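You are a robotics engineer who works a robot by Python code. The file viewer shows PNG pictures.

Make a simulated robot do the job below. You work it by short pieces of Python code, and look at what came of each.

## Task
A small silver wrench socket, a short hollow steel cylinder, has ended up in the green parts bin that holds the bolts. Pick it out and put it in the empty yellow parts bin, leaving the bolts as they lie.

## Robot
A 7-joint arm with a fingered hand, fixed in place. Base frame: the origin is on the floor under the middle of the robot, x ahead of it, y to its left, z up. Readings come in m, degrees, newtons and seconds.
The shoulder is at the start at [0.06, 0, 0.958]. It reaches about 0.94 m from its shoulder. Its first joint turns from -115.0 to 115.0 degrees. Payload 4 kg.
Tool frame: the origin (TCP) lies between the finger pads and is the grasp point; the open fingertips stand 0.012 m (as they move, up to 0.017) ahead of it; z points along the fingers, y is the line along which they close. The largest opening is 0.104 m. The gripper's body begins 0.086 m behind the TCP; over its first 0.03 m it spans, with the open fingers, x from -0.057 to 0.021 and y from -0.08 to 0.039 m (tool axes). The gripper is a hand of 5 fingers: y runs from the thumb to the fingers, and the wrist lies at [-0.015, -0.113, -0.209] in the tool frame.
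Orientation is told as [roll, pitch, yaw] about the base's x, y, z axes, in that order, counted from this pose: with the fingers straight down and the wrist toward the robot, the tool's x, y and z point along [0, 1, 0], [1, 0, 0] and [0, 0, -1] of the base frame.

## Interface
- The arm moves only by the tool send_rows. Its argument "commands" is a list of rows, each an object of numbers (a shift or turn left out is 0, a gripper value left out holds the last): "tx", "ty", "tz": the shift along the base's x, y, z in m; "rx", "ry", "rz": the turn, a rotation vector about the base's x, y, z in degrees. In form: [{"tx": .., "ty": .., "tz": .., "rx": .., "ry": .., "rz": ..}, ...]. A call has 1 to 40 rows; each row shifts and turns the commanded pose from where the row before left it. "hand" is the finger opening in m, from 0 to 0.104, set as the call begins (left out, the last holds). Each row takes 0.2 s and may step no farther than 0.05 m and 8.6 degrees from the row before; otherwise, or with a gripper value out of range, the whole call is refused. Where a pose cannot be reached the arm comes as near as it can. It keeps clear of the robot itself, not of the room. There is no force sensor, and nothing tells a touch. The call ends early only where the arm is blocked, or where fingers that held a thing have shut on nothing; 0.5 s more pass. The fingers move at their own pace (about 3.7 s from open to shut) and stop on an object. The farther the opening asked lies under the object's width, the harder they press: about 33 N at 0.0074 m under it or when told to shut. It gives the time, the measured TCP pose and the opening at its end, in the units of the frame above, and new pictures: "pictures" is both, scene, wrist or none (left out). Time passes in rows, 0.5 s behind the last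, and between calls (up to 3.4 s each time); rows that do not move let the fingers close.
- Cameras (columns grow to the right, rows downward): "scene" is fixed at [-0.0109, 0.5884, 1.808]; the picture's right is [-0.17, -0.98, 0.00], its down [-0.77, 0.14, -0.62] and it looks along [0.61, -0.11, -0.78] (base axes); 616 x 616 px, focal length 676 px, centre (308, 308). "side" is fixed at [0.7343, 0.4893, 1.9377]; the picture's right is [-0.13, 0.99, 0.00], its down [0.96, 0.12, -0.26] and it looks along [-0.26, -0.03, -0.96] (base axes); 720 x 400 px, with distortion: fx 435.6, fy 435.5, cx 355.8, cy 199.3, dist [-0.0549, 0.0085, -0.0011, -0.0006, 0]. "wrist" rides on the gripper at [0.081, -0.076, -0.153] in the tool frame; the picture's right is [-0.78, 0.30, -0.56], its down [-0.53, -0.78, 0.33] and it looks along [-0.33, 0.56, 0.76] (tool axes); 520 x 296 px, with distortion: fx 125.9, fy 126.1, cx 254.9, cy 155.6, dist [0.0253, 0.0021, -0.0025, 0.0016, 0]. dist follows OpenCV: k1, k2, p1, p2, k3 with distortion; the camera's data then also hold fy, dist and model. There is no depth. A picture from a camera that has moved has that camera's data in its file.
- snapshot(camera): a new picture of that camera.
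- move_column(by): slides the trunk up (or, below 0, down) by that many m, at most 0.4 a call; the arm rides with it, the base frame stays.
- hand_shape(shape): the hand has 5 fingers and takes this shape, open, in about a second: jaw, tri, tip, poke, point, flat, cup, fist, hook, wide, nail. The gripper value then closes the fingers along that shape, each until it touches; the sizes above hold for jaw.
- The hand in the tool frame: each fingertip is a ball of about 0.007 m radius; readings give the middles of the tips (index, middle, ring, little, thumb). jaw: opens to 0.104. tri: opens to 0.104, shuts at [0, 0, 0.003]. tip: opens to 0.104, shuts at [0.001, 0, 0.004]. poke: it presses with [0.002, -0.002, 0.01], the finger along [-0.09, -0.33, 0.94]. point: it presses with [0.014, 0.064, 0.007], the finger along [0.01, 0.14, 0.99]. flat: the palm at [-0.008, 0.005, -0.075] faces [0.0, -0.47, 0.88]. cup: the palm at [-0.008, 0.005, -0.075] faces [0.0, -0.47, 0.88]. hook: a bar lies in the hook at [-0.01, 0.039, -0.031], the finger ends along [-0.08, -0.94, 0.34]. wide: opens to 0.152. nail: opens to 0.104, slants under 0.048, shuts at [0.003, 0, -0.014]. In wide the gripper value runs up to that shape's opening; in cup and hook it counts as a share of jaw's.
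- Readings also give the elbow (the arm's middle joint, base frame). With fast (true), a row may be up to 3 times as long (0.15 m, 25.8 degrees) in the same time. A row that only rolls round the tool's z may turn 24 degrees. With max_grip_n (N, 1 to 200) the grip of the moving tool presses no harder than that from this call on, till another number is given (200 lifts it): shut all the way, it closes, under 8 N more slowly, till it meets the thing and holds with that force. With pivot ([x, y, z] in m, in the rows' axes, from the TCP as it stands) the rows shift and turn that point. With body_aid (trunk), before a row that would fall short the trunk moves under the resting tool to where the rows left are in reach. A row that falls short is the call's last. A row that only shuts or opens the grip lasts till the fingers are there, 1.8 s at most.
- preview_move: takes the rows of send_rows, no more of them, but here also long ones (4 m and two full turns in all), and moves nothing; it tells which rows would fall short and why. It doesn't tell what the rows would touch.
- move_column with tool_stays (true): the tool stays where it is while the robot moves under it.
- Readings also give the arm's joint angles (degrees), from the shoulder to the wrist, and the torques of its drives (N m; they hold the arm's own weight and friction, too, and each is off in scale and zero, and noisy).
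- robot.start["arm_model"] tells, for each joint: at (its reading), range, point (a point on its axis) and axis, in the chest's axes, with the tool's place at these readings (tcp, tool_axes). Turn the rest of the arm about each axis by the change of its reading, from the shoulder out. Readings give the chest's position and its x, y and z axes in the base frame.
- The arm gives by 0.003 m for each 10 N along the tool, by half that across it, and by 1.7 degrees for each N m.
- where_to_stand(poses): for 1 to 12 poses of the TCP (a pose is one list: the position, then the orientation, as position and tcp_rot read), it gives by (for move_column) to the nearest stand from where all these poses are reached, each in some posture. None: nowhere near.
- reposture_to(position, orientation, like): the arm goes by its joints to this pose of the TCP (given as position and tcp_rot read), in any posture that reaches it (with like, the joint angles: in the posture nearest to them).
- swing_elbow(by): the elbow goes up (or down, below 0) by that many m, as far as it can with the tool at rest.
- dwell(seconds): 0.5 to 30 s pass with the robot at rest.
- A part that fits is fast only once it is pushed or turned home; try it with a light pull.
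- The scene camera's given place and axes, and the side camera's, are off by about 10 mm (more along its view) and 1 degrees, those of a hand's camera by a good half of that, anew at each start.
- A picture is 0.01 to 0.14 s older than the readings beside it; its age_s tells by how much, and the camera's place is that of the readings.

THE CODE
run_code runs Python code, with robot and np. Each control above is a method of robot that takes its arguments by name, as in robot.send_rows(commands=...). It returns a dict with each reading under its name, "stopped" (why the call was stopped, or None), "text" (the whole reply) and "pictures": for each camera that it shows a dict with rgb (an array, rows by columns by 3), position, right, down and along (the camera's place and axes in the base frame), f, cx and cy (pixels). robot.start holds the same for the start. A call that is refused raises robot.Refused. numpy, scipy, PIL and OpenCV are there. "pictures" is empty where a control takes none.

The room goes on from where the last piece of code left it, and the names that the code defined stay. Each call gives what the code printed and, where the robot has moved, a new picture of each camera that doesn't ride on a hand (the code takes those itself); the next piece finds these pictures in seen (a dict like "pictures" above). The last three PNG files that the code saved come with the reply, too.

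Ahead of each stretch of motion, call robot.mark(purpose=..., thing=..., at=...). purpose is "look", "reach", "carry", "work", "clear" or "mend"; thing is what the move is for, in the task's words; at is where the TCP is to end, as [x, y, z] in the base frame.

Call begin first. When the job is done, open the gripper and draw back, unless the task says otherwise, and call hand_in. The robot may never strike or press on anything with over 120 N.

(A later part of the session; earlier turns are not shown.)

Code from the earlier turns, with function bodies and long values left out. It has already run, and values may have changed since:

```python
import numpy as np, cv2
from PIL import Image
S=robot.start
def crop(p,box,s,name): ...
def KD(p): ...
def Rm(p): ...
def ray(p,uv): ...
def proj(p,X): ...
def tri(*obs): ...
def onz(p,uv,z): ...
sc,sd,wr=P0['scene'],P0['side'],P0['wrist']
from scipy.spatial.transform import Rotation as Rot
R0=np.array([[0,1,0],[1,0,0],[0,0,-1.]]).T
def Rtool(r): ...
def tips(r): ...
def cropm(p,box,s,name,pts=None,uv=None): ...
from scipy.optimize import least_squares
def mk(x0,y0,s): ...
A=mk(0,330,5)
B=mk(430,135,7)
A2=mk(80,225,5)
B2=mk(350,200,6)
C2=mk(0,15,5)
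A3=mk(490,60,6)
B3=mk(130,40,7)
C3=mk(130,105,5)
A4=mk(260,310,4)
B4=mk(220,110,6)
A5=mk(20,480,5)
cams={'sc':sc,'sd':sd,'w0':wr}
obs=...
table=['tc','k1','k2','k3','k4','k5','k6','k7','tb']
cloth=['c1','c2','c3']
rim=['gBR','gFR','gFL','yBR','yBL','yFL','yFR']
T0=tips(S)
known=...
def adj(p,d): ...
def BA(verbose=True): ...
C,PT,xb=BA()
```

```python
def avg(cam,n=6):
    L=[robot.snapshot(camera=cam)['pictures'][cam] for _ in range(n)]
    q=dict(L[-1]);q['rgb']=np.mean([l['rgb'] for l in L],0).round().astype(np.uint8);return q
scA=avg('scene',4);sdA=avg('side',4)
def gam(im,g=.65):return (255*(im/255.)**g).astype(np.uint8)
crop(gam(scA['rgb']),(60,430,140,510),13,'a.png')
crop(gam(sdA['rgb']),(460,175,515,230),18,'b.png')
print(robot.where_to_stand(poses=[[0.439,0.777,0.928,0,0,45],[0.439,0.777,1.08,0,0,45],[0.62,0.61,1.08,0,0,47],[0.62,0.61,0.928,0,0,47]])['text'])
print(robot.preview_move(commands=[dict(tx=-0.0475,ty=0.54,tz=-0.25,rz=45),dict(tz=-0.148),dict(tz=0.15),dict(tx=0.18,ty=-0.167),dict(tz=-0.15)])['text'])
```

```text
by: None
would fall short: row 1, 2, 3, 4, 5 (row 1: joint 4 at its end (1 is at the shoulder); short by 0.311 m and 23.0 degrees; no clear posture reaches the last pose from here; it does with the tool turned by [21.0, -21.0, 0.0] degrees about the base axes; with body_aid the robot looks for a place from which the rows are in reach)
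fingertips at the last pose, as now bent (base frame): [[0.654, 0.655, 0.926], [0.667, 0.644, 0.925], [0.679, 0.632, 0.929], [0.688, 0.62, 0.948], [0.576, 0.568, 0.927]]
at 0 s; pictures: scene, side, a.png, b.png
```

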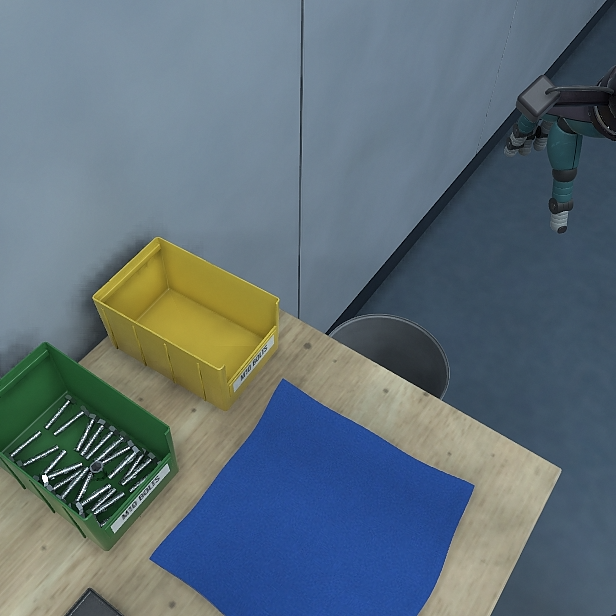

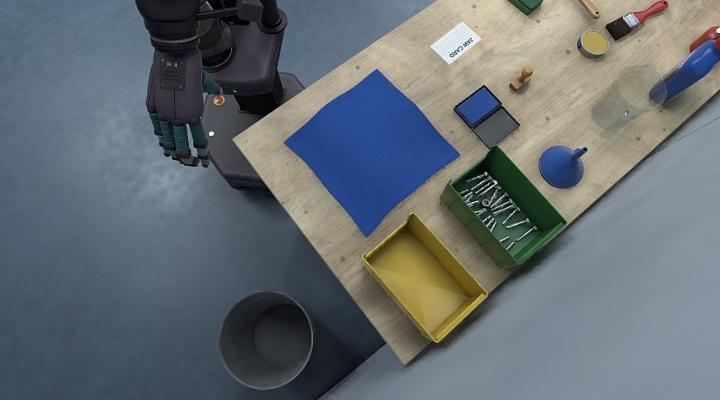

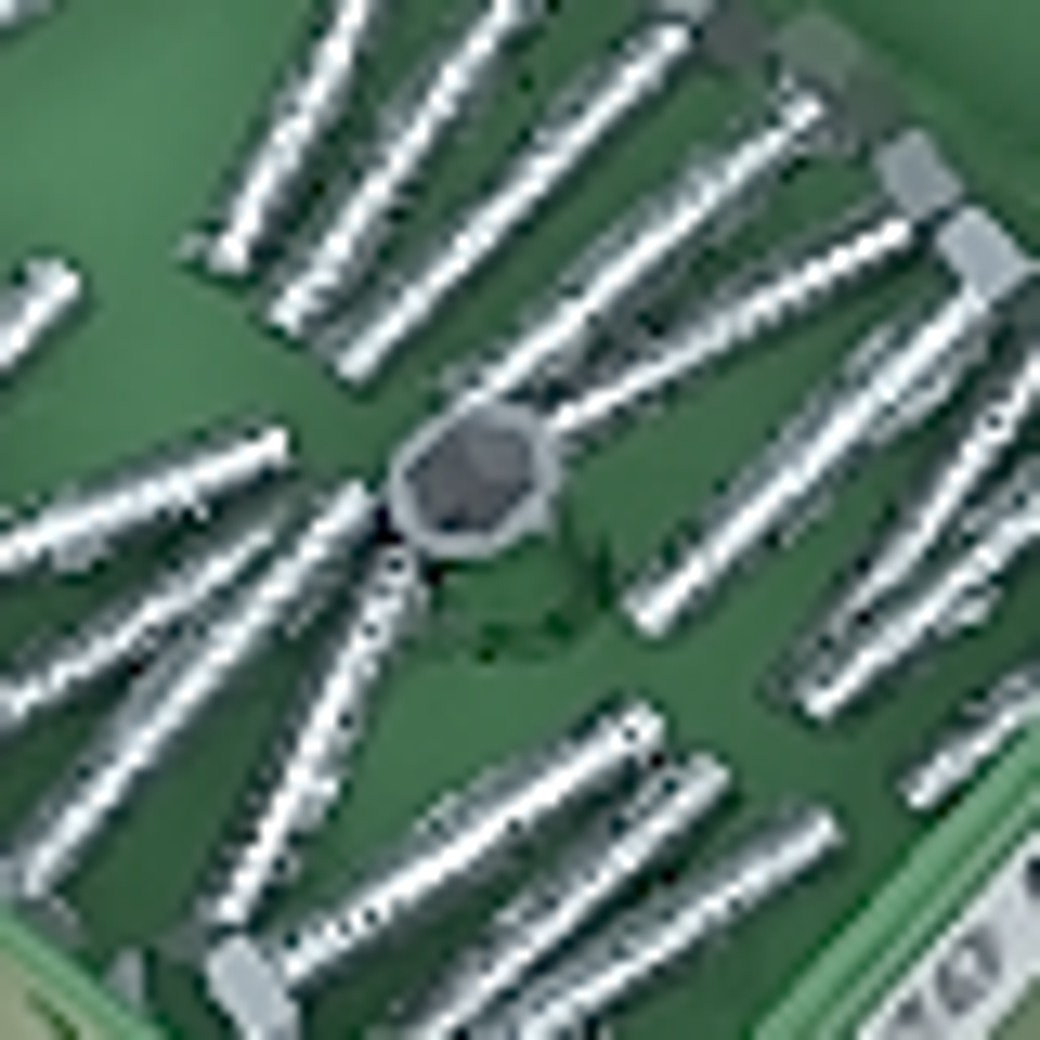

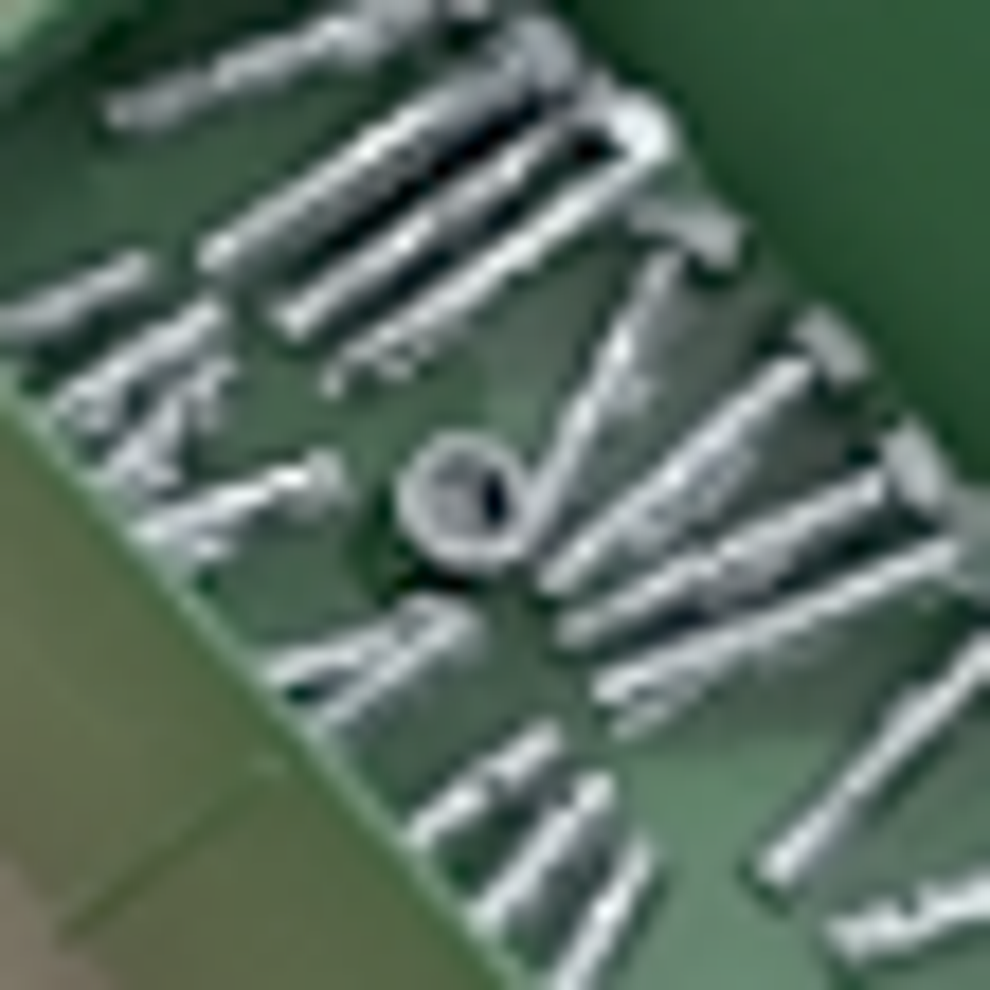

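```python
csc,csd,cw=C['sc'],C['sd'],C['w0']
A6=mk(60,430,13);B6=mk(460,175,18)
sock=tri((csc,A6(473,480)),(csd,B6(467,498)))[0];print(sock)
u=PT['gBR']-PT['gFR'];u[2]=0;u/=np.linalg.norm(u);v=np.array([-u[1],u[0],0]);ez=np.array([0,0,1.])
Bm=np.array([u,v,ez]);zt=xb[18]
def bf(X):return (np.array(X)-[sock[0],sock[1],zt])@Bm.T
for n in ['gBR','gFR','gFL']:print(n,bf(PT[n]))
print('diam',np.linalg.norm(onz(csc,A6(388,505),sock[2])-onz(csc,A6(560,455),sock[2])),np.linalg.norm(onz(csd,B6(400,498),sock[2])-onz(csd,B6(535,498),sock[2])))
print('sock bottom proj',(proj(csc,[sock[0],sock[1],zt+.003])[0]+.5-[60,430])*13)
ends={'Rfront':((645,615),(330,475)),'Lfront':((645,722),(335,380)),'Lfront2':((715,772),(285,322)),'Lfront3':((825,828),(210,255)),'Lb2':((358,495),(550,580)),'Lb4':((283,443),(603,695)),'Rb3':((350,368),(550,742)),'Rb4':((285,320),(600,783)),'Rf3':((815,703),(215,315))}
for n,(a,b) in ends.items():
    X,e=tri((csc,A6(*a)),(csd,B6(*b)));print(n,bf(X),e)
print('front wall R',bf(tri((csc,A(848,620)),(csd,B(152,345)))[0]))
print('yellow front wall R',tri((csc,A2(975,508)),(csd,B2(97,343)),(cw,C2(725,565))))
print('yellow front wall L',tri((csc,A2(742,797)),(csd,B2(338,132)),(cw,C2(410,577))))
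Rt=Rtool(S);p0=np.array(S['position'])
def tf(X):return (X-p0)@Rt
for n,a,b in [('thb',(470,400),(925,370)),('thm',(447,690),(700,510)),('thd',(430,872),(605,570)),('tht',(412,985),(556,592))]:
    X,e=tri((csc,A3(*a)),(cw,C3(*b)));print(n,tf(X),e)
for n,a,b in [('imcp',(452,572),(848,125)),('ipip',(495,730),(722,180)),('idip',(517,815),(685,200))]:
    X,e=tri((csd,B3(*a)),(cw,C3(*b)));print(n,tf(X),e)
def ortho(p,img,z,ur=(-.1,.16),vr=(-.09,.09),s=4000):
    U,V=np.meshgrid(np.arange(ur[1],ur[0],-1/s),np.arange(vr[1],vr[0],-1/s),indexing='ij')
    X=np.array([sock[0],sock[1],z])+U[...,None]*u+V[...,None]*v
    uv=proj(p,X.reshape(-1,3)).reshape(*U.shape,2).astype(np.float32)
    return cv2.remap(img,uv[...,0],uv[...,1],cv2.INTER_CUBIC)
o=[]
for p,im in ((csc,scA['rgb']),(csd,sdA['rgb'])):
    a=gam(ortho(p,im,zt+.009,(-.06,.06),(-.06,.06),5000)).copy()
    for r in (.0095,.02,.03):cv2.circle(a,(300,300),int(r*5000),(255,0,0),1)
    o.append(a)
Image.fromarray(np.hstack(o)).save('a.png')
for th in (16,18,20,22,24,26,28):
  for yaw in (45,55,65):
    print(th,yaw,robot.where_to_stand(poses=[[sock[0],sock[1],0.925,0,-th,yaw],[sock[0],sock[1],0.98,0,-th,yaw]])['text'])
```

```text
[0.4389 0.777  0.9323]
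gBR [ 0.1441 -0.0728  0.1231]
gFR [-0.0841 -0.0728  0.1239]
gFL [-0.0851  0.0724  0.1228]
diam 0.017872419759836916 0.01830965585516813
sock bottom proj [530.1504 590.9368]
Rfront [-0.0145 -0.0038  0.0086] [0.0003, 0.0003]
Lfront [-0.024   0.0051  0.0103] [0.0003, 0.0003]
Lfront2 [-0.0343  0.0049  0.011 ] [0.0003, 0.0003]
Lfront3 [-0.048   0.0029  0.0112] [0.0005, 0.0005]
Lb2 [0.0152 0.006  0.0186] [0.0003, 0.0003]
Lb4 [0.0315 0.0047 0.0089] [0.0005, 0.0005]
Rb3 [ 0.0319 -0.0056  0.0092] [0.0005, 0.0005]
Rb4 [ 0.0403 -0.005   0.0118] [0.0004, 0.0004]
Rf3 [-0.0408 -0.0051  0.0184] [0.0004, 0.0004]
front wall R [-0.0851 -0.0562  0.0776]
yellow front wall R (array([0.6082, 0.5043, 0.9688]), [0.0006, 0.0005, 0.0006])
yellow front wall L (array([0.5171, 0.586 , 0.97  ]), [0.0012, 0.001, 0.0011])
thb [ 0.0095 -0.029  -0.0962] [0.0013, 0.0013]
thm [ 0.0046 -0.0446 -0.0502] [0.0003, 0.0003]
thd [ 0.0022 -0.0555 -0.0207] [0.0004, 0.0004]
tht [ 0.0005 -0.0607  0.0003] [0.0006, 0.0006]
imcp [ 0.013   0.0294 -0.0809] [0.0008, 0.0008]
ipip [ 0.0093  0.0436 -0.0348] [0.0011, 0.0011]
idip [ 0.0063  0.0526 -0.0097] [0.0001, 0.0001]
16 45 by: None
16 55 by: None
16 65 by: None
18 45 by: None
18 55 by: None
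18 65 by: None
20 45 by: None
20 55 by: None
20 65 by: None
22 45 by: None
22 55 by: None
22 65 by: None
24 45 by: None
24 55 by: None
24 65 by: None
26 45 by: None
26 55 by: None
26 65 by: None
28 45 by: None
28 55 by: None
28 65 by: None
at 0 s; pictures: scene, side, a.png
```

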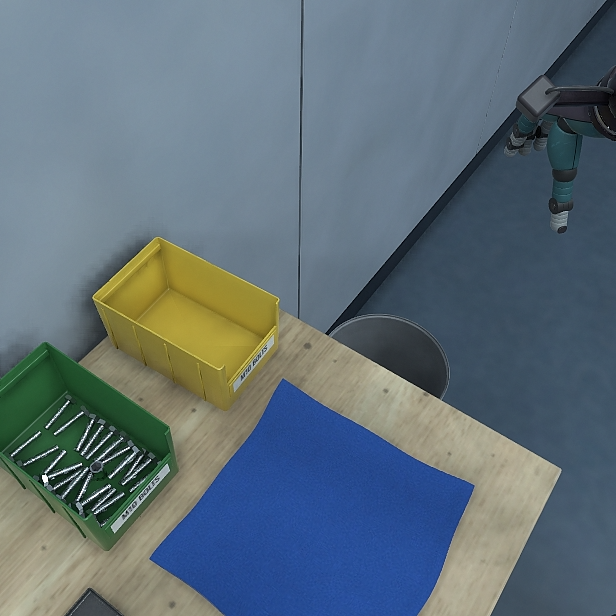

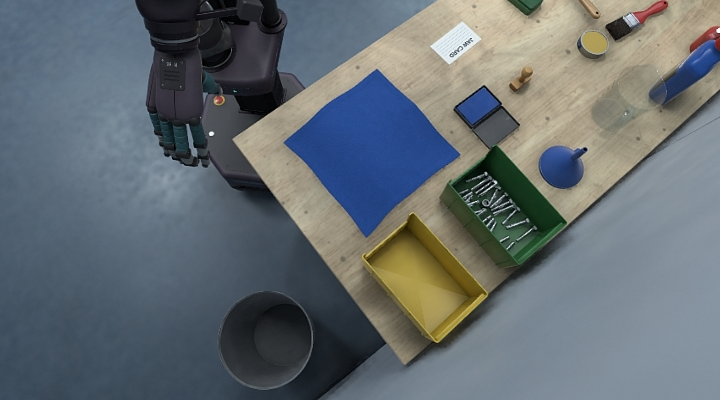

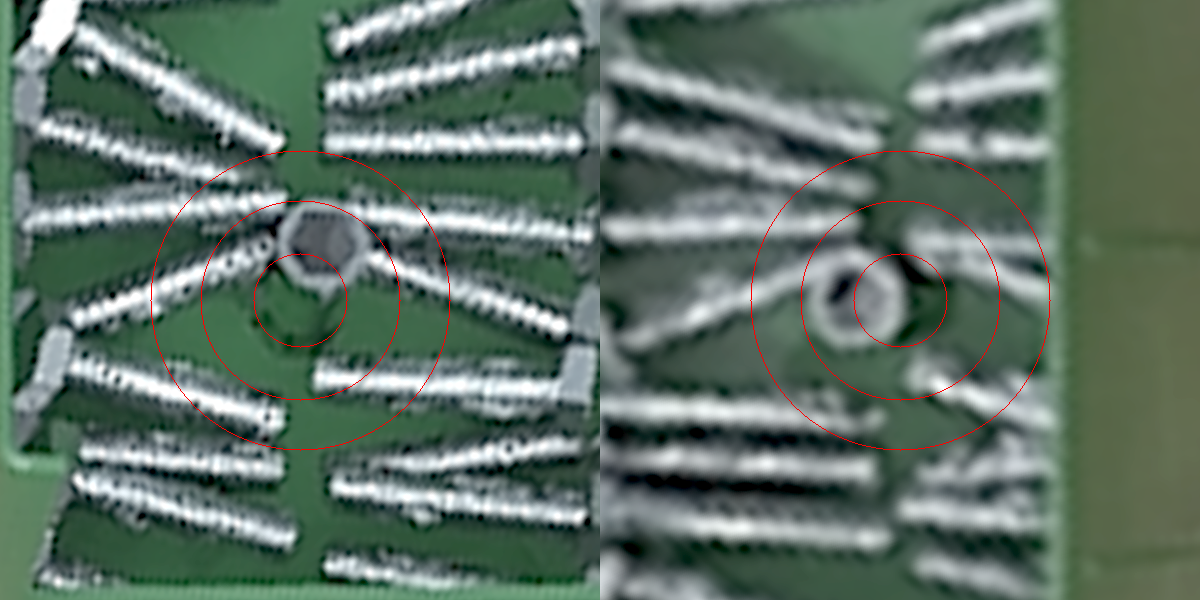

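```python
M=S['arm_model']
q0=np.array(M['at']);JP=np.array(M['point']);JA=np.array(M['axis']);JA/=np.linalg.norm(JA,axis=1)[:,None];RG=np.array(M['range'])
def fk(q,chest=np.array([0.0016,0.0007,0.9585])):
    R=np.eye(3);t=np.zeros(3);pts=[]
    for i in range(7):
        pts.append(R@JP[i]+t)
        Ri=Rot.from_rotvec(JA[i]*np.radians(q[i]-q0[i])).as_matrix()
        t=R@(JP[i]-Ri@JP[i])+t;R=R@Ri
    Rc=np.array(S['chest axes']).T
    return chest+Rc@(R@np.array(M['tcp'])+t),Rc@R@np.array(M['tool_axes']).T,chest+np.array(pts)@Rc.T
p,R,pts=fk(q0);print(p,R,pts)
print('j6 in tool',(pts[5]-p)@R,'j7',(pts[6]-p)@R, 'j7 axis',JA[6]@R)
for e in (2,5,10,16,20,30,40):
    q=q0.copy();q[3]=e;_,_,pp=fk(q);print(e,np.linalg.norm(pp[5]-pp[1]))
for th in (30,35,40,45,50):
  for yaw in (45,55,65):
    print(th,yaw,robot.where_to_stand(poses=[[sock[0],sock[1],0.925,0,-th,yaw]])['text'])
for th in (10,15,20,25):
    Rg=Rot.from_euler('xyz',[0,-th,60],degrees=True).as_rotvec(degrees=True)
    print(th,robot.preview_move(commands=[dict(tx=-0.0475,ty=0.54,tz=-0.4,rx=Rg[0],ry=Rg[1],rz=Rg[2])])['text'])
```

```text
[0.4852 0.2357 1.3274] [[ 0.      1.      0.0004]
 [ 1.      0.      0.0004]
 [ 0.0004  0.0004 -1.    ]] [[ 0.0605 -0.0006  0.8586]
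 [ 0.0605 -0.0006  0.9586]
 [ 0.0989  0.0228  1.0535]
 [ 0.1884  0.0775  1.2749]
 [ 0.247   0.1234  1.3587]
 [ 0.3716  0.2206  1.5366]
 [ 0.4138  0.2206  1.4806]]
j6 in tool [-0.015  -0.1135 -0.2092] j7 [-0.015  -0.0714 -0.1532] j7 axis [0.0012 0.6027 0.798 ]
2 0.6998987359142214
5 0.6993381995111494
10 0.6973392185181213
16 0.6931887535458177
20 0.6893653143472138
30 0.6761449243416356
40 0.6577786636609069
30 45 by: None
30 55 by: 0.1
30 65 by: 0.1
35 45 by: 0.0
35 55 by: 0.0
35 65 by: 0.0
40 45 by: 0.0
40 55 by: 0.0
40 65 by: 0.0
45 45 by: 0.0
45 55 by: 0.0
45 65 by: 0.0
50 45 by: 0.0
50 55 by: 0.0
50 65 by: 0.0
10 would fall short: row 1 (row 1: joint 4 at its end (1 is at the shoulder); short by 0.061 m and 5.0 degrees; no clear posture reaches the last pose from here; it does with the tool turned by [26.0, -15.0, 0.0] degrees about the base axes; with body_aid the robot looks for a place from which the rows are in reach)
fingertips at the last pose, as now bent (base frame): [[0.461, 0.83, 0.934], [0.476, 0.822, 0.933], [0.491, 0.813, 0.937], [0.501, 0.801, 0.956], [0.408, 0.727, 0.915]]
15 would fall short: row 1 (row 1: joint 4 at its end (1 is at the shoulder); short by 0.026 m and 2.0 degrees; the last pose is in reach with the trunk moved by 0.1 m; with body_aid the robot looks for a place from which the rows are in reach)
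fingertips at the last pose, as now bent (base frame): [[0.461, 0.829, 0.939], [0.476, 0.821, 0.938], [0.49, 0.812, 0.942], [0.5, 0.799, 0.96], [0.409, 0.728, 0.91]]
20 every row is in reach
fingertips at the last pose, as now bent (base frame): [[0.46, 0.828, 0.944], [0.475, 0.82, 0.943], [0.489, 0.811, 0.947], [0.498, 0.796, 0.964], [0.41, 0.729, 0.905]]
25 every row is in reach
fingertips at the last pose, as now bent (base frame): [[0.459, 0.826, 0.949], [0.474, 0.819, 0.948], [0.488, 0.809, 0.952], [0.496, 0.793, 0.968], [0.411, 0.731, 0.9]]
at 0 s; pictures: scene, side
```

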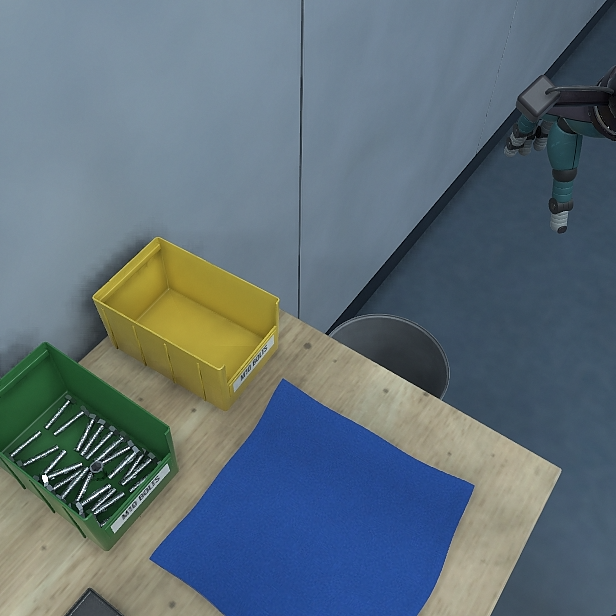

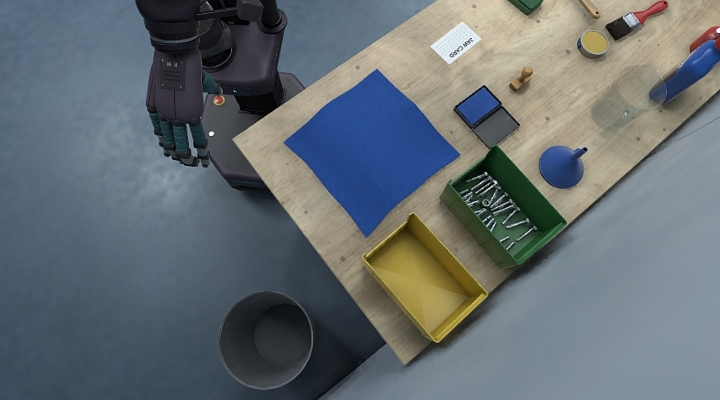

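```python
robot.mark(purpose='reach',thing='silver wrench socket',at=[0.439,0.777,0.926])
r=robot.move_column(by=0.15,tool_stays=True);print(r['text'])
r=robot.hand_shape(shape='tip');print(r['text'])
r1=r
w1=robot.snapshot(camera='wrist')['pictures']['wrist']
s1=robot.snapshot(camera='scene')['pictures']['scene'];d1=robot.snapshot(camera='side')['pictures']['side']
cropm(adj(s1,xb[0:6]),(470,40,616,250),5,'a.png',tips(r))
cropm(adj(d1,xb[6:12]),(120,0,280,200),5,'b.png',tips(r))
cropm(adj(w1,xb[12:18]),(200,90,520,296),4,'c.png',tips(r))
```

```text
time_s: 2.7
position: [0.486, 0.2388, 1.3253]
tcp_rot: [-0.2, 0.1, 0.0]
opening: 0.1037
shape: jaw
fingertips: [[0.0054, 0.0581, 0.0032], [-0.0104, 0.059, 0.0038], [-0.0279, 0.059, -0.0007], [-0.0437, 0.0573, -0.0187], [0.0001, -0.0594, 0.0014]]
joint angles: [-21.3, 7.2, 16.5, 69.8, -24.4, 73.7, 37.8]
joint torques: [1.17, -11.39, 1.25, -8.17, -0.33, -0.81, 0.0]
elbow: [0.0974, 0.0161, 1.4538]
trunk travel left (down, up): [-0.688, 0.302]
chest position: [0.0006, 0.0009, 1.1065]
chest axes: [[1.0, 0.0, -0.0008], [0.0, 1.0, -0.0012], [0.0008, 0.0012, 1.0]]
time_s: 3.6
position: [0.4858, 0.2389, 1.3258]
tcp_rot: [-0.2, 0.1, 0.0]
opening: 0.0978
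shape: tip
fingertips: [[0.0001, 0.058, 0.002], [-0.0091, -0.0038, -0.0421], [-0.025, -0.0083, -0.0502], [-0.0363, -0.0089, -0.0565], [0.0001, -0.0594, 0.0014]]
joint angles: [-21.4, 7.2, 16.5, 69.7, -24.4, 73.8, 37.8]
joint torques: [0.0, -10.48, 0.95, -9.23, -0.28, -0.7, -0.05]
elbow: [0.1028, 0.0165, 1.4517]
trunk travel left (down, up): [-0.688, 0.302]
chest position: [0.0006, 0.0009, 1.1064]
chest axes: [[1.0, 0.0, -0.0009], [0.0, 1.0, -0.0012], [0.0009, 0.0012, 1.0]]
at 6 s; pictures: scene, side, a.png, b.png, c.png
```

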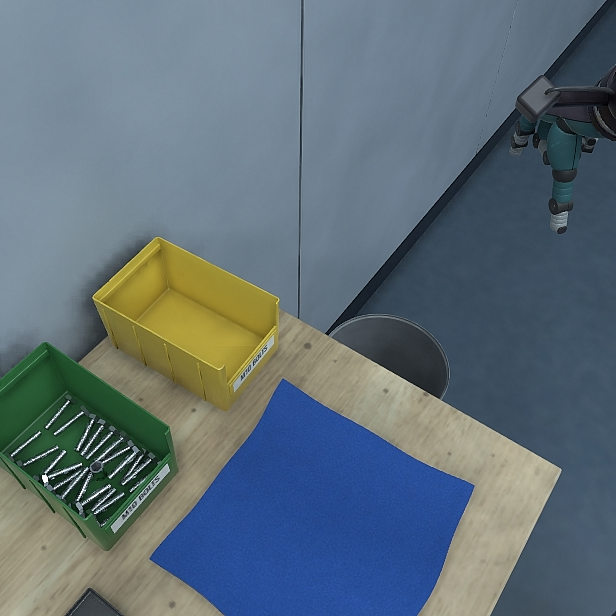

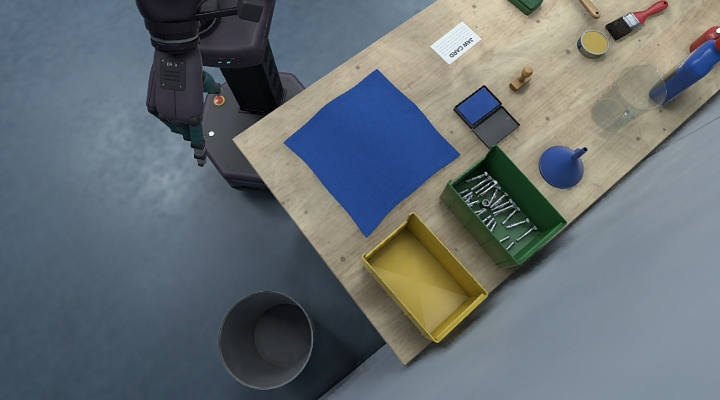

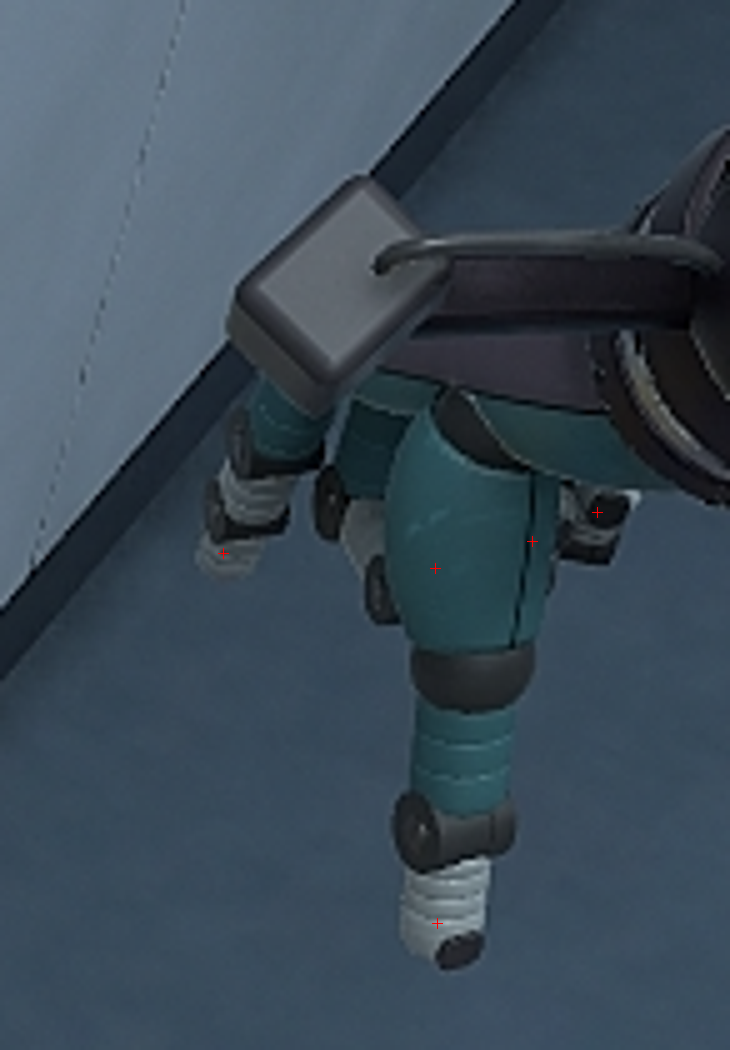

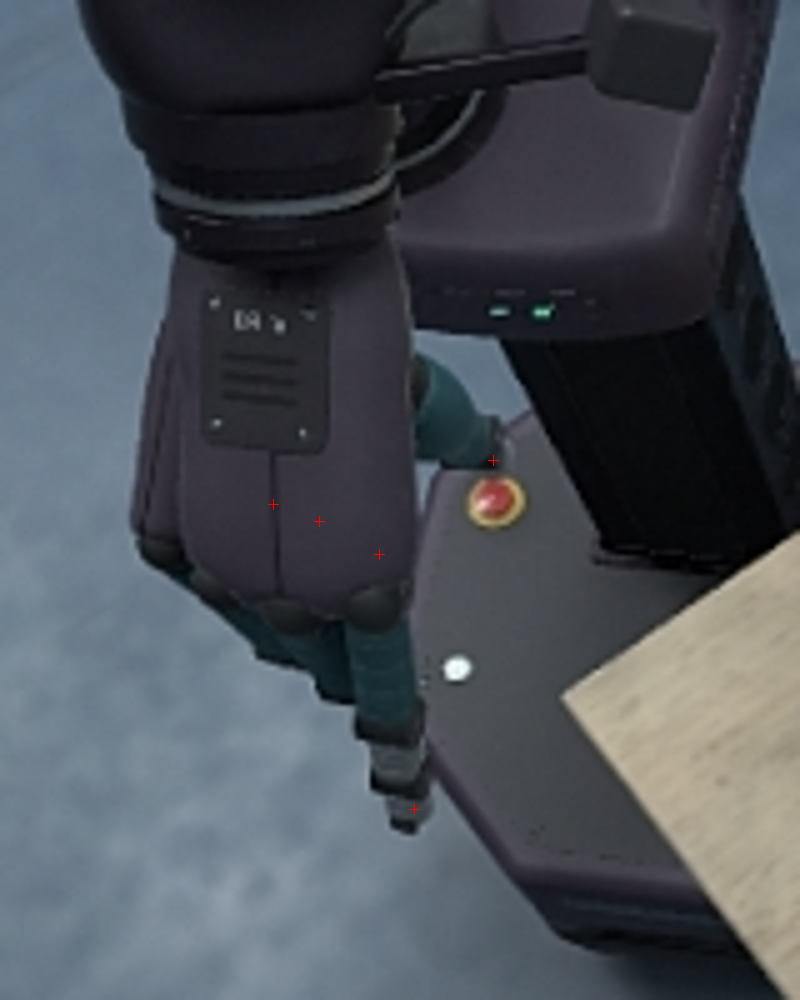

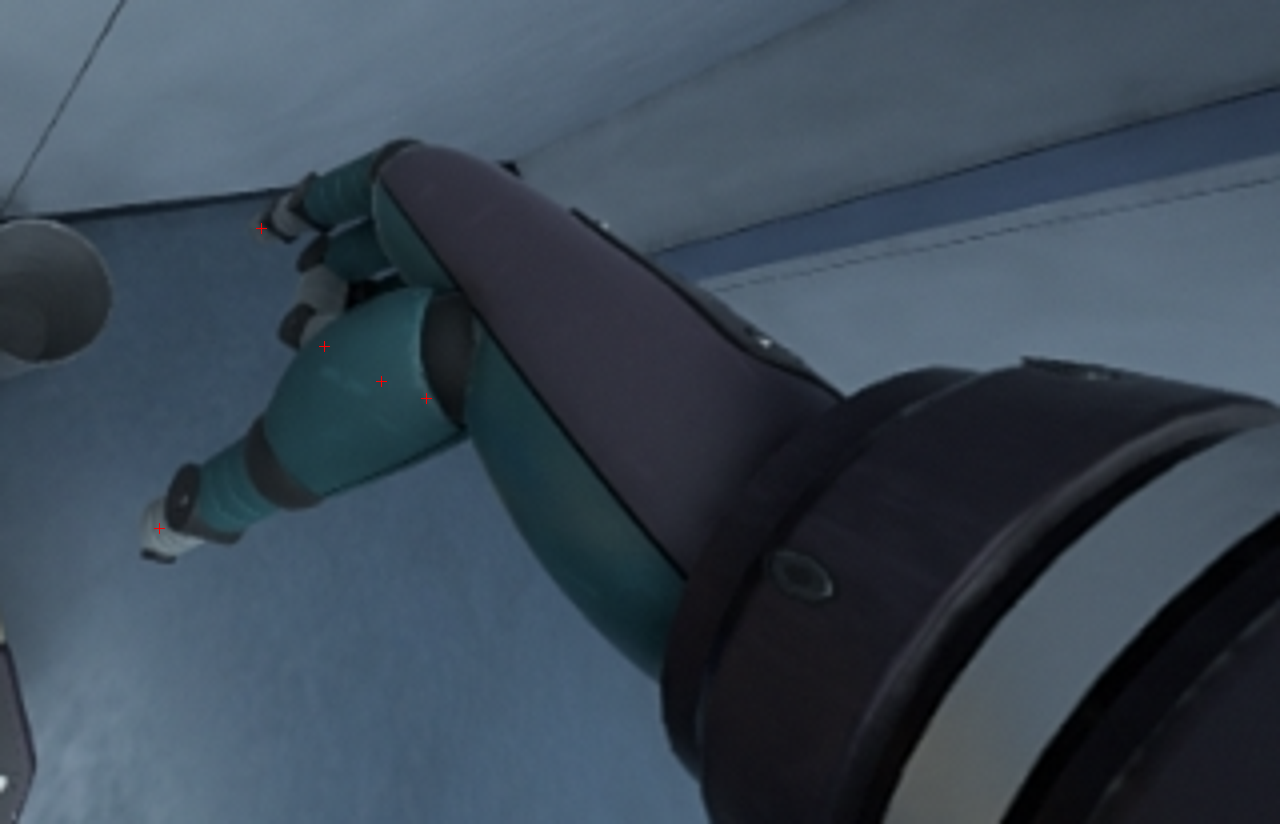

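```python
def seg(a,b,ra,rb,n=6):
    return [np.r_[np.array(a)*(1-t)+np.array(b)*t,ra*(1-t)+rb*t] for t in np.linspace(0,1,n)]
def hand(op=None):
    H={}
    if op is None:
        th=[(0.0095,-.029,-.096),(0.0046,-.0446,-.050),(0.002,-.0555,-.0207),(0,-.0594,.0014)]
        ix=[(.013,.029,-.081),(.007,.0436,-.038),(.003,.0526,-.014),(0,.058,.002)]
    else:
        h=op/2+.0075
        th=[(0.0095,-.029,-.096),(0.0046,-.040,-.050),(0.002,-h-.01,-.019),(0,-h,.003)]
        ix=[(.013,.029,-.081),(.007,.038,-.038),(.003,h+.008,-.013),(0,h,.004)]
    H['thumb']=seg(th[0],th[1],.016,.012)+seg(th[1],th[2],.011,.011)+seg(th[2],th[3],.009,.008)
    H['index']=seg(ix[0],ix[1],.012,.011)+seg(ix[1],ix[2],.010,.010)+seg(ix[2],ix[3],.008,.007)
    mc=[(.011,.028,-.082),(-.009,.031,-.08),(-.03,.027,-.082),(-.047,.018,-.086)]
    wb=[(-.002,-.04,-.115),(-.011,-.04,-.115),(-.02,-.04,-.115),(-.029,-.04,-.115)]
    H['palm']=sum([seg(a,b,.013,.022,8) for a,b in zip(mc,wb)],[])
    tp=[(-.009,-.004,-.042),(-.025,-.008,-.05),(-.036,-.009,-.056)]
    pp=[(-.009,.03,-.036),(-.028,.025,-.04),(-.043,.018,-.052)]
    H['curl']=sum([seg(a,b,.011,.011)+seg(b,c,.012,.01) for a,b,c in zip(mc[1:],pp,tp)],[])
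    H['wrist']=seg((-.015,-.058,-.135),(-.015,-.1135,-.209),.035,.045)
    H['cam']=[np.array([.085,-.083,-.162,.026])]+seg((.02,-.083,-.162),(.07,-.083,-.162),.013,.013)
    return {k:np.array(x) for k,x in H.items()}
def drawhand(p,r,H,box,s,name):
    im=Image.fromarray(gam(p['rgb'])).crop(box);im=np.array(im.resize((im.width*s,im.height*s),Image.BICUBIC))
    a=np.vstack(list(H.values()));X=np.array(r['position'])+a[:,:3]@Rtool(r).T
    uv=proj(p,X);d=(X-p['position'])@p['along']
    for q,dd,rr in zip(uv,d,a[:,3]):cv2.circle(im,(int((q[0]+.5-box[0])*s),int((q[1]+.5-box[1])*s)),int(rr/dd*p['f']*s),(255,60,0),1)
    Image.fromarray(im).save(name)
drawhand(adj(s1,xb[0:6]),r1,hand(),(470,40,616,250),4,'a.png')
drawhand(adj(d1,xb[6:12]),r1,hand(),(120,0,280,200),4,'b.png')
# bin as boxes, in bin frame centred on the socket
def boxes(uf=-.086,ub=.146,hw=.0745):
    return {'R':([uf,-hw,0],[ub,-hw+.004,.125]),'L':([uf,hw-.004,0],[ub,hw,.125]),'B':([ub-.012,-hw,0],[ub,hw,.125]),'F':([uf,-hw,0],[uf+.006,hw,.072]),
    'fR':([uf,-hw,0],[uf+.004,-.060,.125]),'fL':([uf,.060,0],[uf+.004,hw,.125])}
def clear(pb,Rb,H,BX=boxes()):
    out=[]
    for k,a in H.items():
        X=pb+a[:,:3]@Rb.T
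        for n,(lo,hi) in BX.items():
            d=np.linalg.norm(np.maximum(0,np.maximum(lo-X,X-hi)),axis=1)-a[:,3]
            out.append((round(float(d.min()),4),k,n))
    return sorted(out)
Wt=np.array([-.015,-.1135,-.2092])
def ori(az,tilt,phi):
    # az: azimuth of closing line, tilt: its elevation, phi: lean about it (camera side down)
    return Rot.from_euler('xyz',[-phi,-tilt,az],degrees=True).as_matrix()@R0
sh=np.array([.0595,0,1.1065])
G=np.array([sock[0],sock[1],0.927]);H=hand(.036)
for tilt in (0,4,8,12,18):
    res=[]
    for az in range(50,135,3):
        for phi in range(0,60,2):
            R=ori(az,tilt,phi);d=np.linalg.norm(G+R@Wt-sh)
            if d>.693 or d<.67:continue
            c=clear(bf(G),Bm@R,H);res.append((c[0][0],az,phi,round(d,3),c[:3]))
    res.sort(reverse=True)
    for x in res[:3]:print(tilt,x)
```

```text
0 (-0.0031, 116, 44, np.float64(0.689), [(-0.0031, 'thumb', 'F'), (-0.0002, 'wrist', 'fR'), (0.0058, 'palm', 'F')])
0 (-0.0031, 104, 44, np.float64(0.692), [(-0.0031, 'thumb', 'F'), (-0.0001, 'index', 'L'), (0.0002, 'palm', 'L')])
0 (-0.0033, 113, 44, np.float64(0.689), [(-0.0033, 'thumb', 'F'), (0.005, 'wrist', 'fR'), (0.0065, 'palm', 'F')])
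4 (-0.0004, 110, 40, np.float64(0.69), [(-0.0004, 'thumb', 'F'), (-0.0003, 'wrist', 'fR'), (0.0096, 'index', 'L')])
4 (-0.0005, 101, 40, np.float64(0.691), [(-0.0005, 'thumb', 'F'), (0.003, 'index', 'L'), (0.0035, 'palm', 'L')])
4 (-0.0006, 107, 40, np.float64(0.69), [(-0.0006, 'thumb', 'F'), (0.0048, 'wrist', 'fR'), (0.0072, 'index', 'L')])
8 (0.0031, 98, 34, np.float64(0.692), [(0.0031, 'thumb', 'F'), (0.0061, 'wrist', 'fR'), (0.0085, 'index', 'L')])
8 (0.0013, 101, 34, np.float64(0.692), [(0.0013, 'wrist', 'fR'), (0.0033, 'thumb', 'F'), (0.0103, 'index', 'L')])
8 (0.0011, 101, 36, np.float64(0.689), [(0.0011, 'thumb', 'F'), (0.0039, 'wrist', 'fR'), (0.0089, 'index', 'L')])
12 (0.0052, 89, 28, np.float64(0.692), [(0.0052, 'thumb', 'F'), (0.0059, 'wrist', 'fR'), (0.0127, 'index', 'L')])
12 (0.0034, 86, 30, np.float64(0.692), [(0.0034, 'thumb', 'F'), (0.0096, 'index', 'L'), (0.0104, 'palm', 'L')])
12 (0.0033, 92, 30, np.float64(0.689), [(0.0033, 'thumb', 'F'), (0.0042, 'wrist', 'fR'), (0.0122, 'index', 'L')])
18 (0.0074, 68, 16, np.float64(0.692), [(0.0074, 'thumb', 'F'), (0.0107, 'wrist', 'fR'), (0.0142, 'palm', 'fR')])
18 (0.0069, 65, 12, np.float64(0.693), [(0.0069, 'wrist', 'fR'), (0.009, 'thumb', 'F'), (0.011, 'palm', 'fR')])
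18 (0.0067, 68, 18, np.float64(0.692), [(0.0067, 'thumb', 'F'), (0.0151, 'wrist', 'fR'), (0.0174, 'palm', 'fR')])
at 6 s; pictures: a.png, b.png
```

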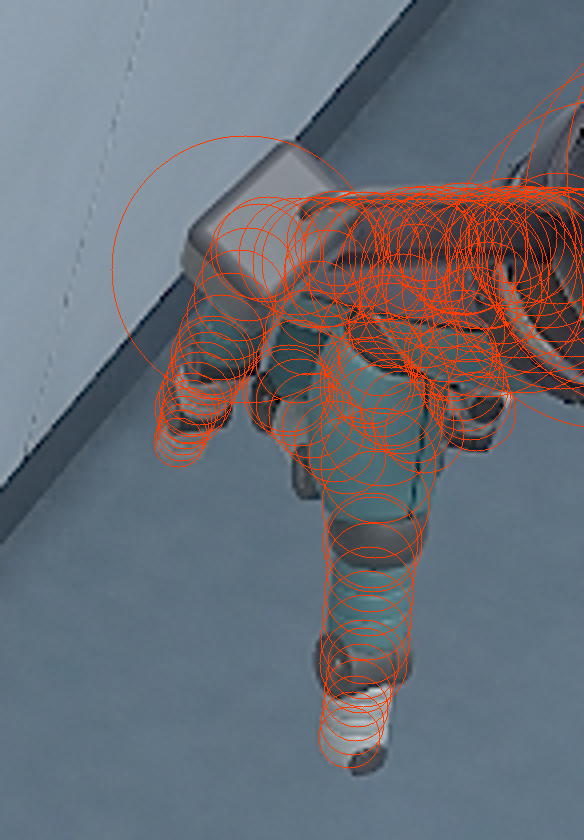

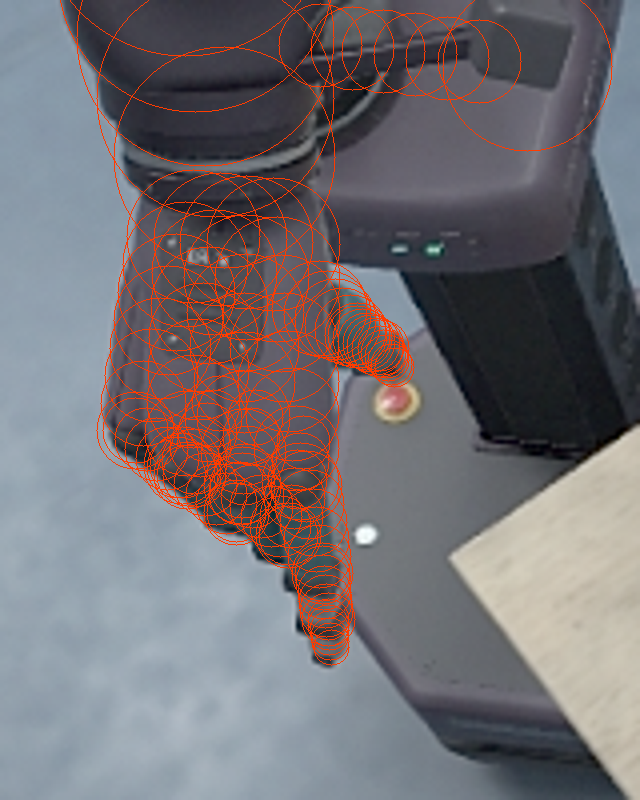

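```python
def wf(b):return np.array([sock[0],sock[1],zt])+np.array(b)@Bm
pts=[wf([-.086,vv,.068]) for vv in np.linspace(-.06,.06,7)]+[wf([-.086,vv,.124]) for vv in (-.06,.06)]+[wf([-.086,vv,0]) for vv in (-.06,0,.06)]
q=dict(csc);q['rgb']=gam(scA['rgb']);cropm(q,(70,410,190,560),8,'a.png',pts)
q=dict(csd);q['rgb']=gam(sdA['rgb']);cropm(q,(432,138,512,210),14,'b.png',pts)
BX=boxes();BX['F']=([-.086,-.0745,0],[-.081,.0745,.068])
Pc=wf([0,0,.0235]);off=np.array([0.0005,0,.0035])
for tilt in (0,3,6,9,12):
    res=[]
    for az in range(80,125,2):
        for phi in range(20,50,1):
            R=ori(az,tilt,phi);G=Pc-R@off;d=np.linalg.norm(G+R@Wt-sh)
            if d>.6955 or d<.68:continue
            c=clear(bf(G),Bm@R,H,BX);res.append((c[0][0]+.2*c[1][0],az,phi,round(d,4),c[:4]))
    res.sort(reverse=True)
    for x in res[:2]:print(tilt,x[1:])
```

```text
0 (112, 41, np.float64(0.6938), [(0.0042, 'thumb', 'F'), (0.0057, 'wrist', 'fR'), (0.0066, 'index', 'L'), (0.0068, 'palm', 'L')])
0 (110, 41, np.float64(0.6939), [(0.004, 'thumb', 'F'), (0.0049, 'index', 'L'), (0.0052, 'palm', 'L'), (0.009, 'wrist', 'fR')])
3 (106, 38, np.float64(0.6942), [(0.0055, 'thumb', 'F'), (0.006, 'index', 'L'), (0.0064, 'palm', 'L'), (0.0075, 'wrist', 'fR')])
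3 (104, 38, np.float64(0.6946), [(0.0045, 'index', 'L'), (0.005, 'palm', 'L'), (0.0054, 'thumb', 'F'), (0.0107, 'wrist', 'fR')])
6 (100, 34, np.float64(0.6954), [(0.0073, 'index', 'L'), (0.0075, 'wrist', 'fR'), (0.0077, 'thumb', 'F'), (0.0079, 'palm', 'L')])
6 (100, 35, np.float64(0.6937), [(0.0064, 'thumb', 'F'), (0.0066, 'index', 'L'), (0.0072, 'palm', 'L'), (0.0087, 'wrist', 'fR')])
9 (94, 31, np.float64(0.6938), [(0.0079, 'thumb', 'F'), (0.0081, 'wrist', 'fR'), (0.0092, 'index', 'L'), (0.0099, 'palm', 'L')])
9 (92, 31, np.float64(0.6945), [(0.0077, 'thumb', 'F'), (0.0082, 'index', 'L'), (0.0089, 'palm', 'L'), (0.0113, 'wrist', 'fR')])
12 (84, 26, np.float64(0.6949), [(0.0088, 'thumb', 'F'), (0.0116, 'wrist', 'fR'), (0.0124, 'index', 'L'), (0.0133, 'palm', 'L')])
12 (84, 27, np.float64(0.6942), [(0.0081, 'thumb', 'F'), (0.0113, 'index', 'L'), (0.0122, 'palm', 'L'), (0.0133, 'wrist', 'fR')])
at 6 s; pictures: a.png, b.png
```

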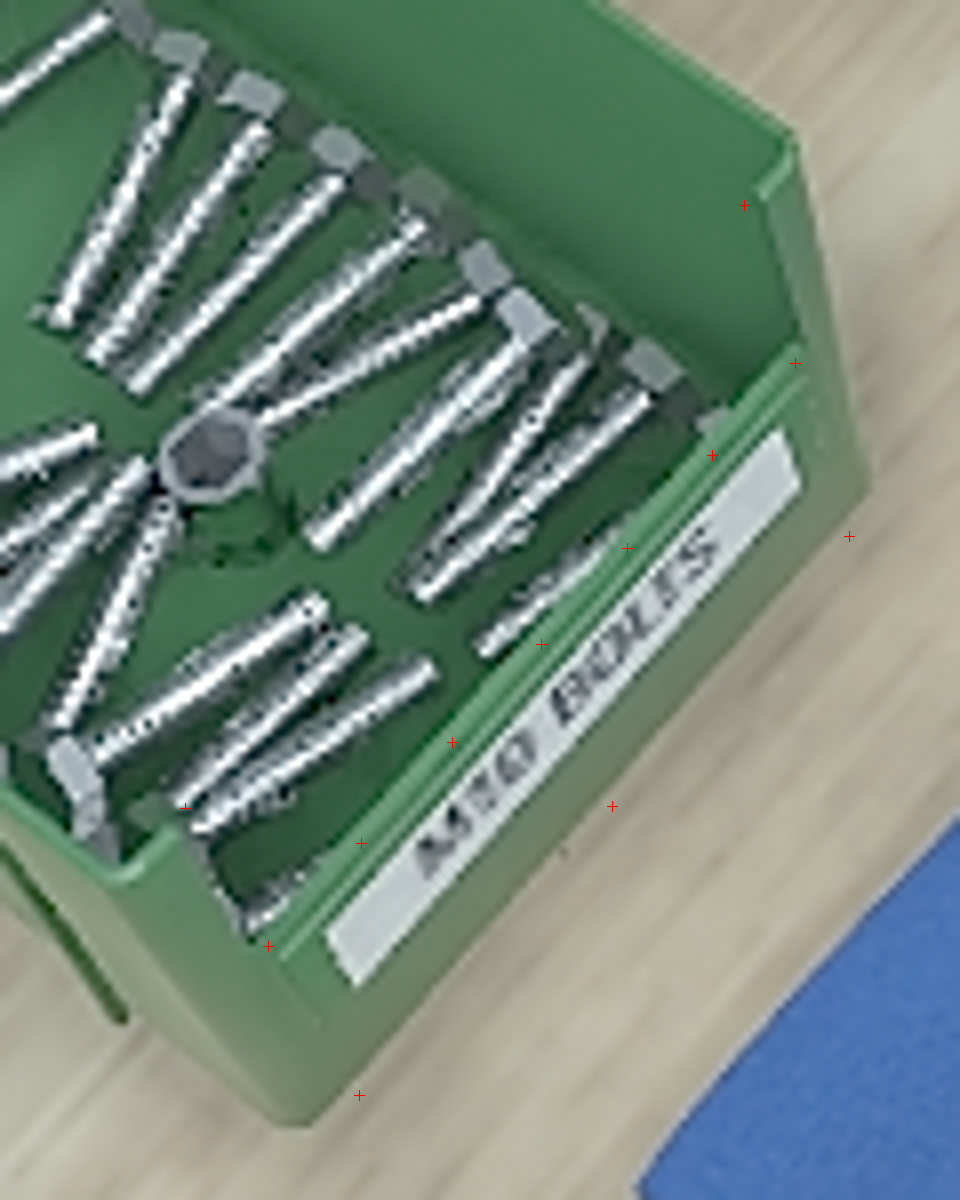

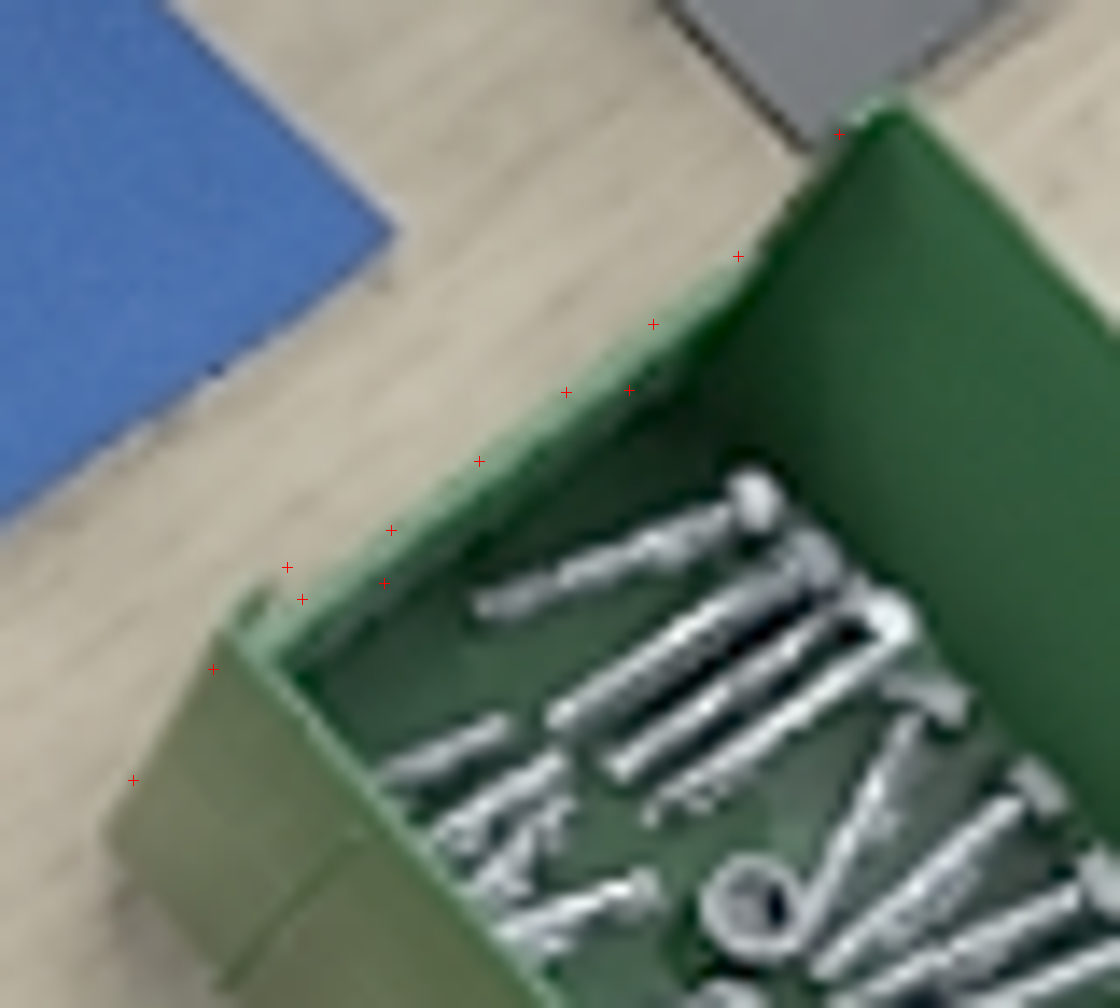

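```python
from scipy.spatial.transform import Slerp
Rg=ori(99,7,33.5);G=Pc-Rg@off
print(G,np.linalg.norm(G+Rg@Wt-sh),clear(bf(G),Bm@Rg,H,BX)[:4])
def rows_from(poses,p,R):
    out=[]
    for p2,R2 in poses:
        d=p2-p;w=Rot.from_matrix(R2@R.T).as_rotvec(degrees=True)
        out.append(dict(zip(['tx','ty','tz','rx','ry','rz'],map(float,np.r_[d,w]))));p,R=p2,R2
    return out
def ease(n,a=.3):
    t=(np.arange(n)+.5)/n;vv=np.minimum(1,np.minimum(t,1-t)/a);s=np.cumsum(vv);return s/s[-1]
def bez(P,t):
    P=[np.array(x,float) for x in P]
    while len(P)>1:P=[a*(1-t)+b*t for a,b in zip(P,P[1:])]
    return P[0]
def path(P,Ra,Rb,n,a=.3):
    sl=Slerp([0,1],Rot.from_matrix([Ra,Rb]))
    return [(bez(P,t),sl(min(1,t)).as_matrix()) for t in ease(n,a)]
def mx(rows):return max(np.linalg.norm([r['tx'],r['ty'],r['tz']]) for r in rows),max(np.linalg.norm([r['rx'],r['ry'],r['rz']]) for r in rows)
pc=np.array(r1['position']);Rc=Rtool(r1)
pre=G+.115*ez-.02*u
ps=path([pc,(pc+pre)/2+[0,.08,.02],pre],Rc,Rg,19,.25)
rows=rows_from(ps,pc,Rc);print(mx(rows),min(clear(bf(p),Bm@R,hand(),BX)[0] for p,R in ps))
pv=robot.preview_move(commands=rows+rows_from([(G+.04*ez-.003*u,Rg),(G,Rg)],pre,Rg));print(pv['text'])
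if 'every row is in reach' in pv['text']:
    robot.mark(purpose='reach',thing='silver wrench socket',at=[float(x) for x in pre])
    r2=robot.send_rows(commands=rows,hand=0.036,pictures='wrist');print(r2['text'])
    w2=robot.snapshot(camera='wrist')['pictures']['wrist']
    s2=robot.snapshot(camera='scene')['pictures']['scene'];d2=robot.snapshot(camera='side')['pictures']['side']
    T=np.vstack([tips(r2)[[0,4]],sock])
    cropm(adj(s2,xb[0:6]),(0,330,220,560),5,'a.png',T)
    cropm(adj(d2,xb[6:12]),(420,110,580,280),6,'b.png',T)
    cropm(adj(w2,xb[12:18]),(100,20,400,296),4,'c.png',T)
```

```text
[0.4374 0.7763 0.9284] 0.6939902368688226 [(0.0068, 'wrist', 'fR'), (0.0073, 'thumb', 'F'), (0.008, 'index', 'L'), (0.0087, 'palm', 'L')]
(np.float64(0.04689331309119737), np.float64(7.101384286220805)) (0.0153, 'thumb', 'R')
every row is in reach
fingertips at the last pose, as now bent (base frame): [[0.428, 0.831, 0.935], [0.42, 0.762, 0.973], [0.429, 0.759, 0.988], [0.436, 0.756, 0.999], [0.447, 0.716, 0.92]]
time_s: 12.9
position: [0.4216, 0.7603, 1.0437]
tcp_rot: [-33.3, -7.1, 99.2]
opening: 0.0337
shape: tip
fingertips: [[-0.0004, 0.0244, 0.0042], [-0.009, -0.0038, -0.0466], [-0.0242, -0.007, -0.0561], [-0.0361, -0.0076, -0.0618], [-0.0002, -0.0259, 0.0023]]
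joint angles: [-55.4, 69.9, 41.6, 29.0, -49.9, 34.4, -28.4]
joint torques: [0.18, -26.05, 2.83, -6.53, 0.11, -1.22, 0.05]
elbow: [0.2451, 0.2698, 1.2271]
joints allow a turn about the tool's z of: [80.0, -10.0]
trunk travel left (down, up): [-0.688, 0.302]
chest position: [0.0013, 0.0021, 1.1072]
chest axes: [[1.0, 0.0, -0.0012], [0.0, 1.0, -0.0028], [0.0012, 0.0028, 1.0]]
at 13 s; pictures: scene, side, a.png, b.png, c.png
```

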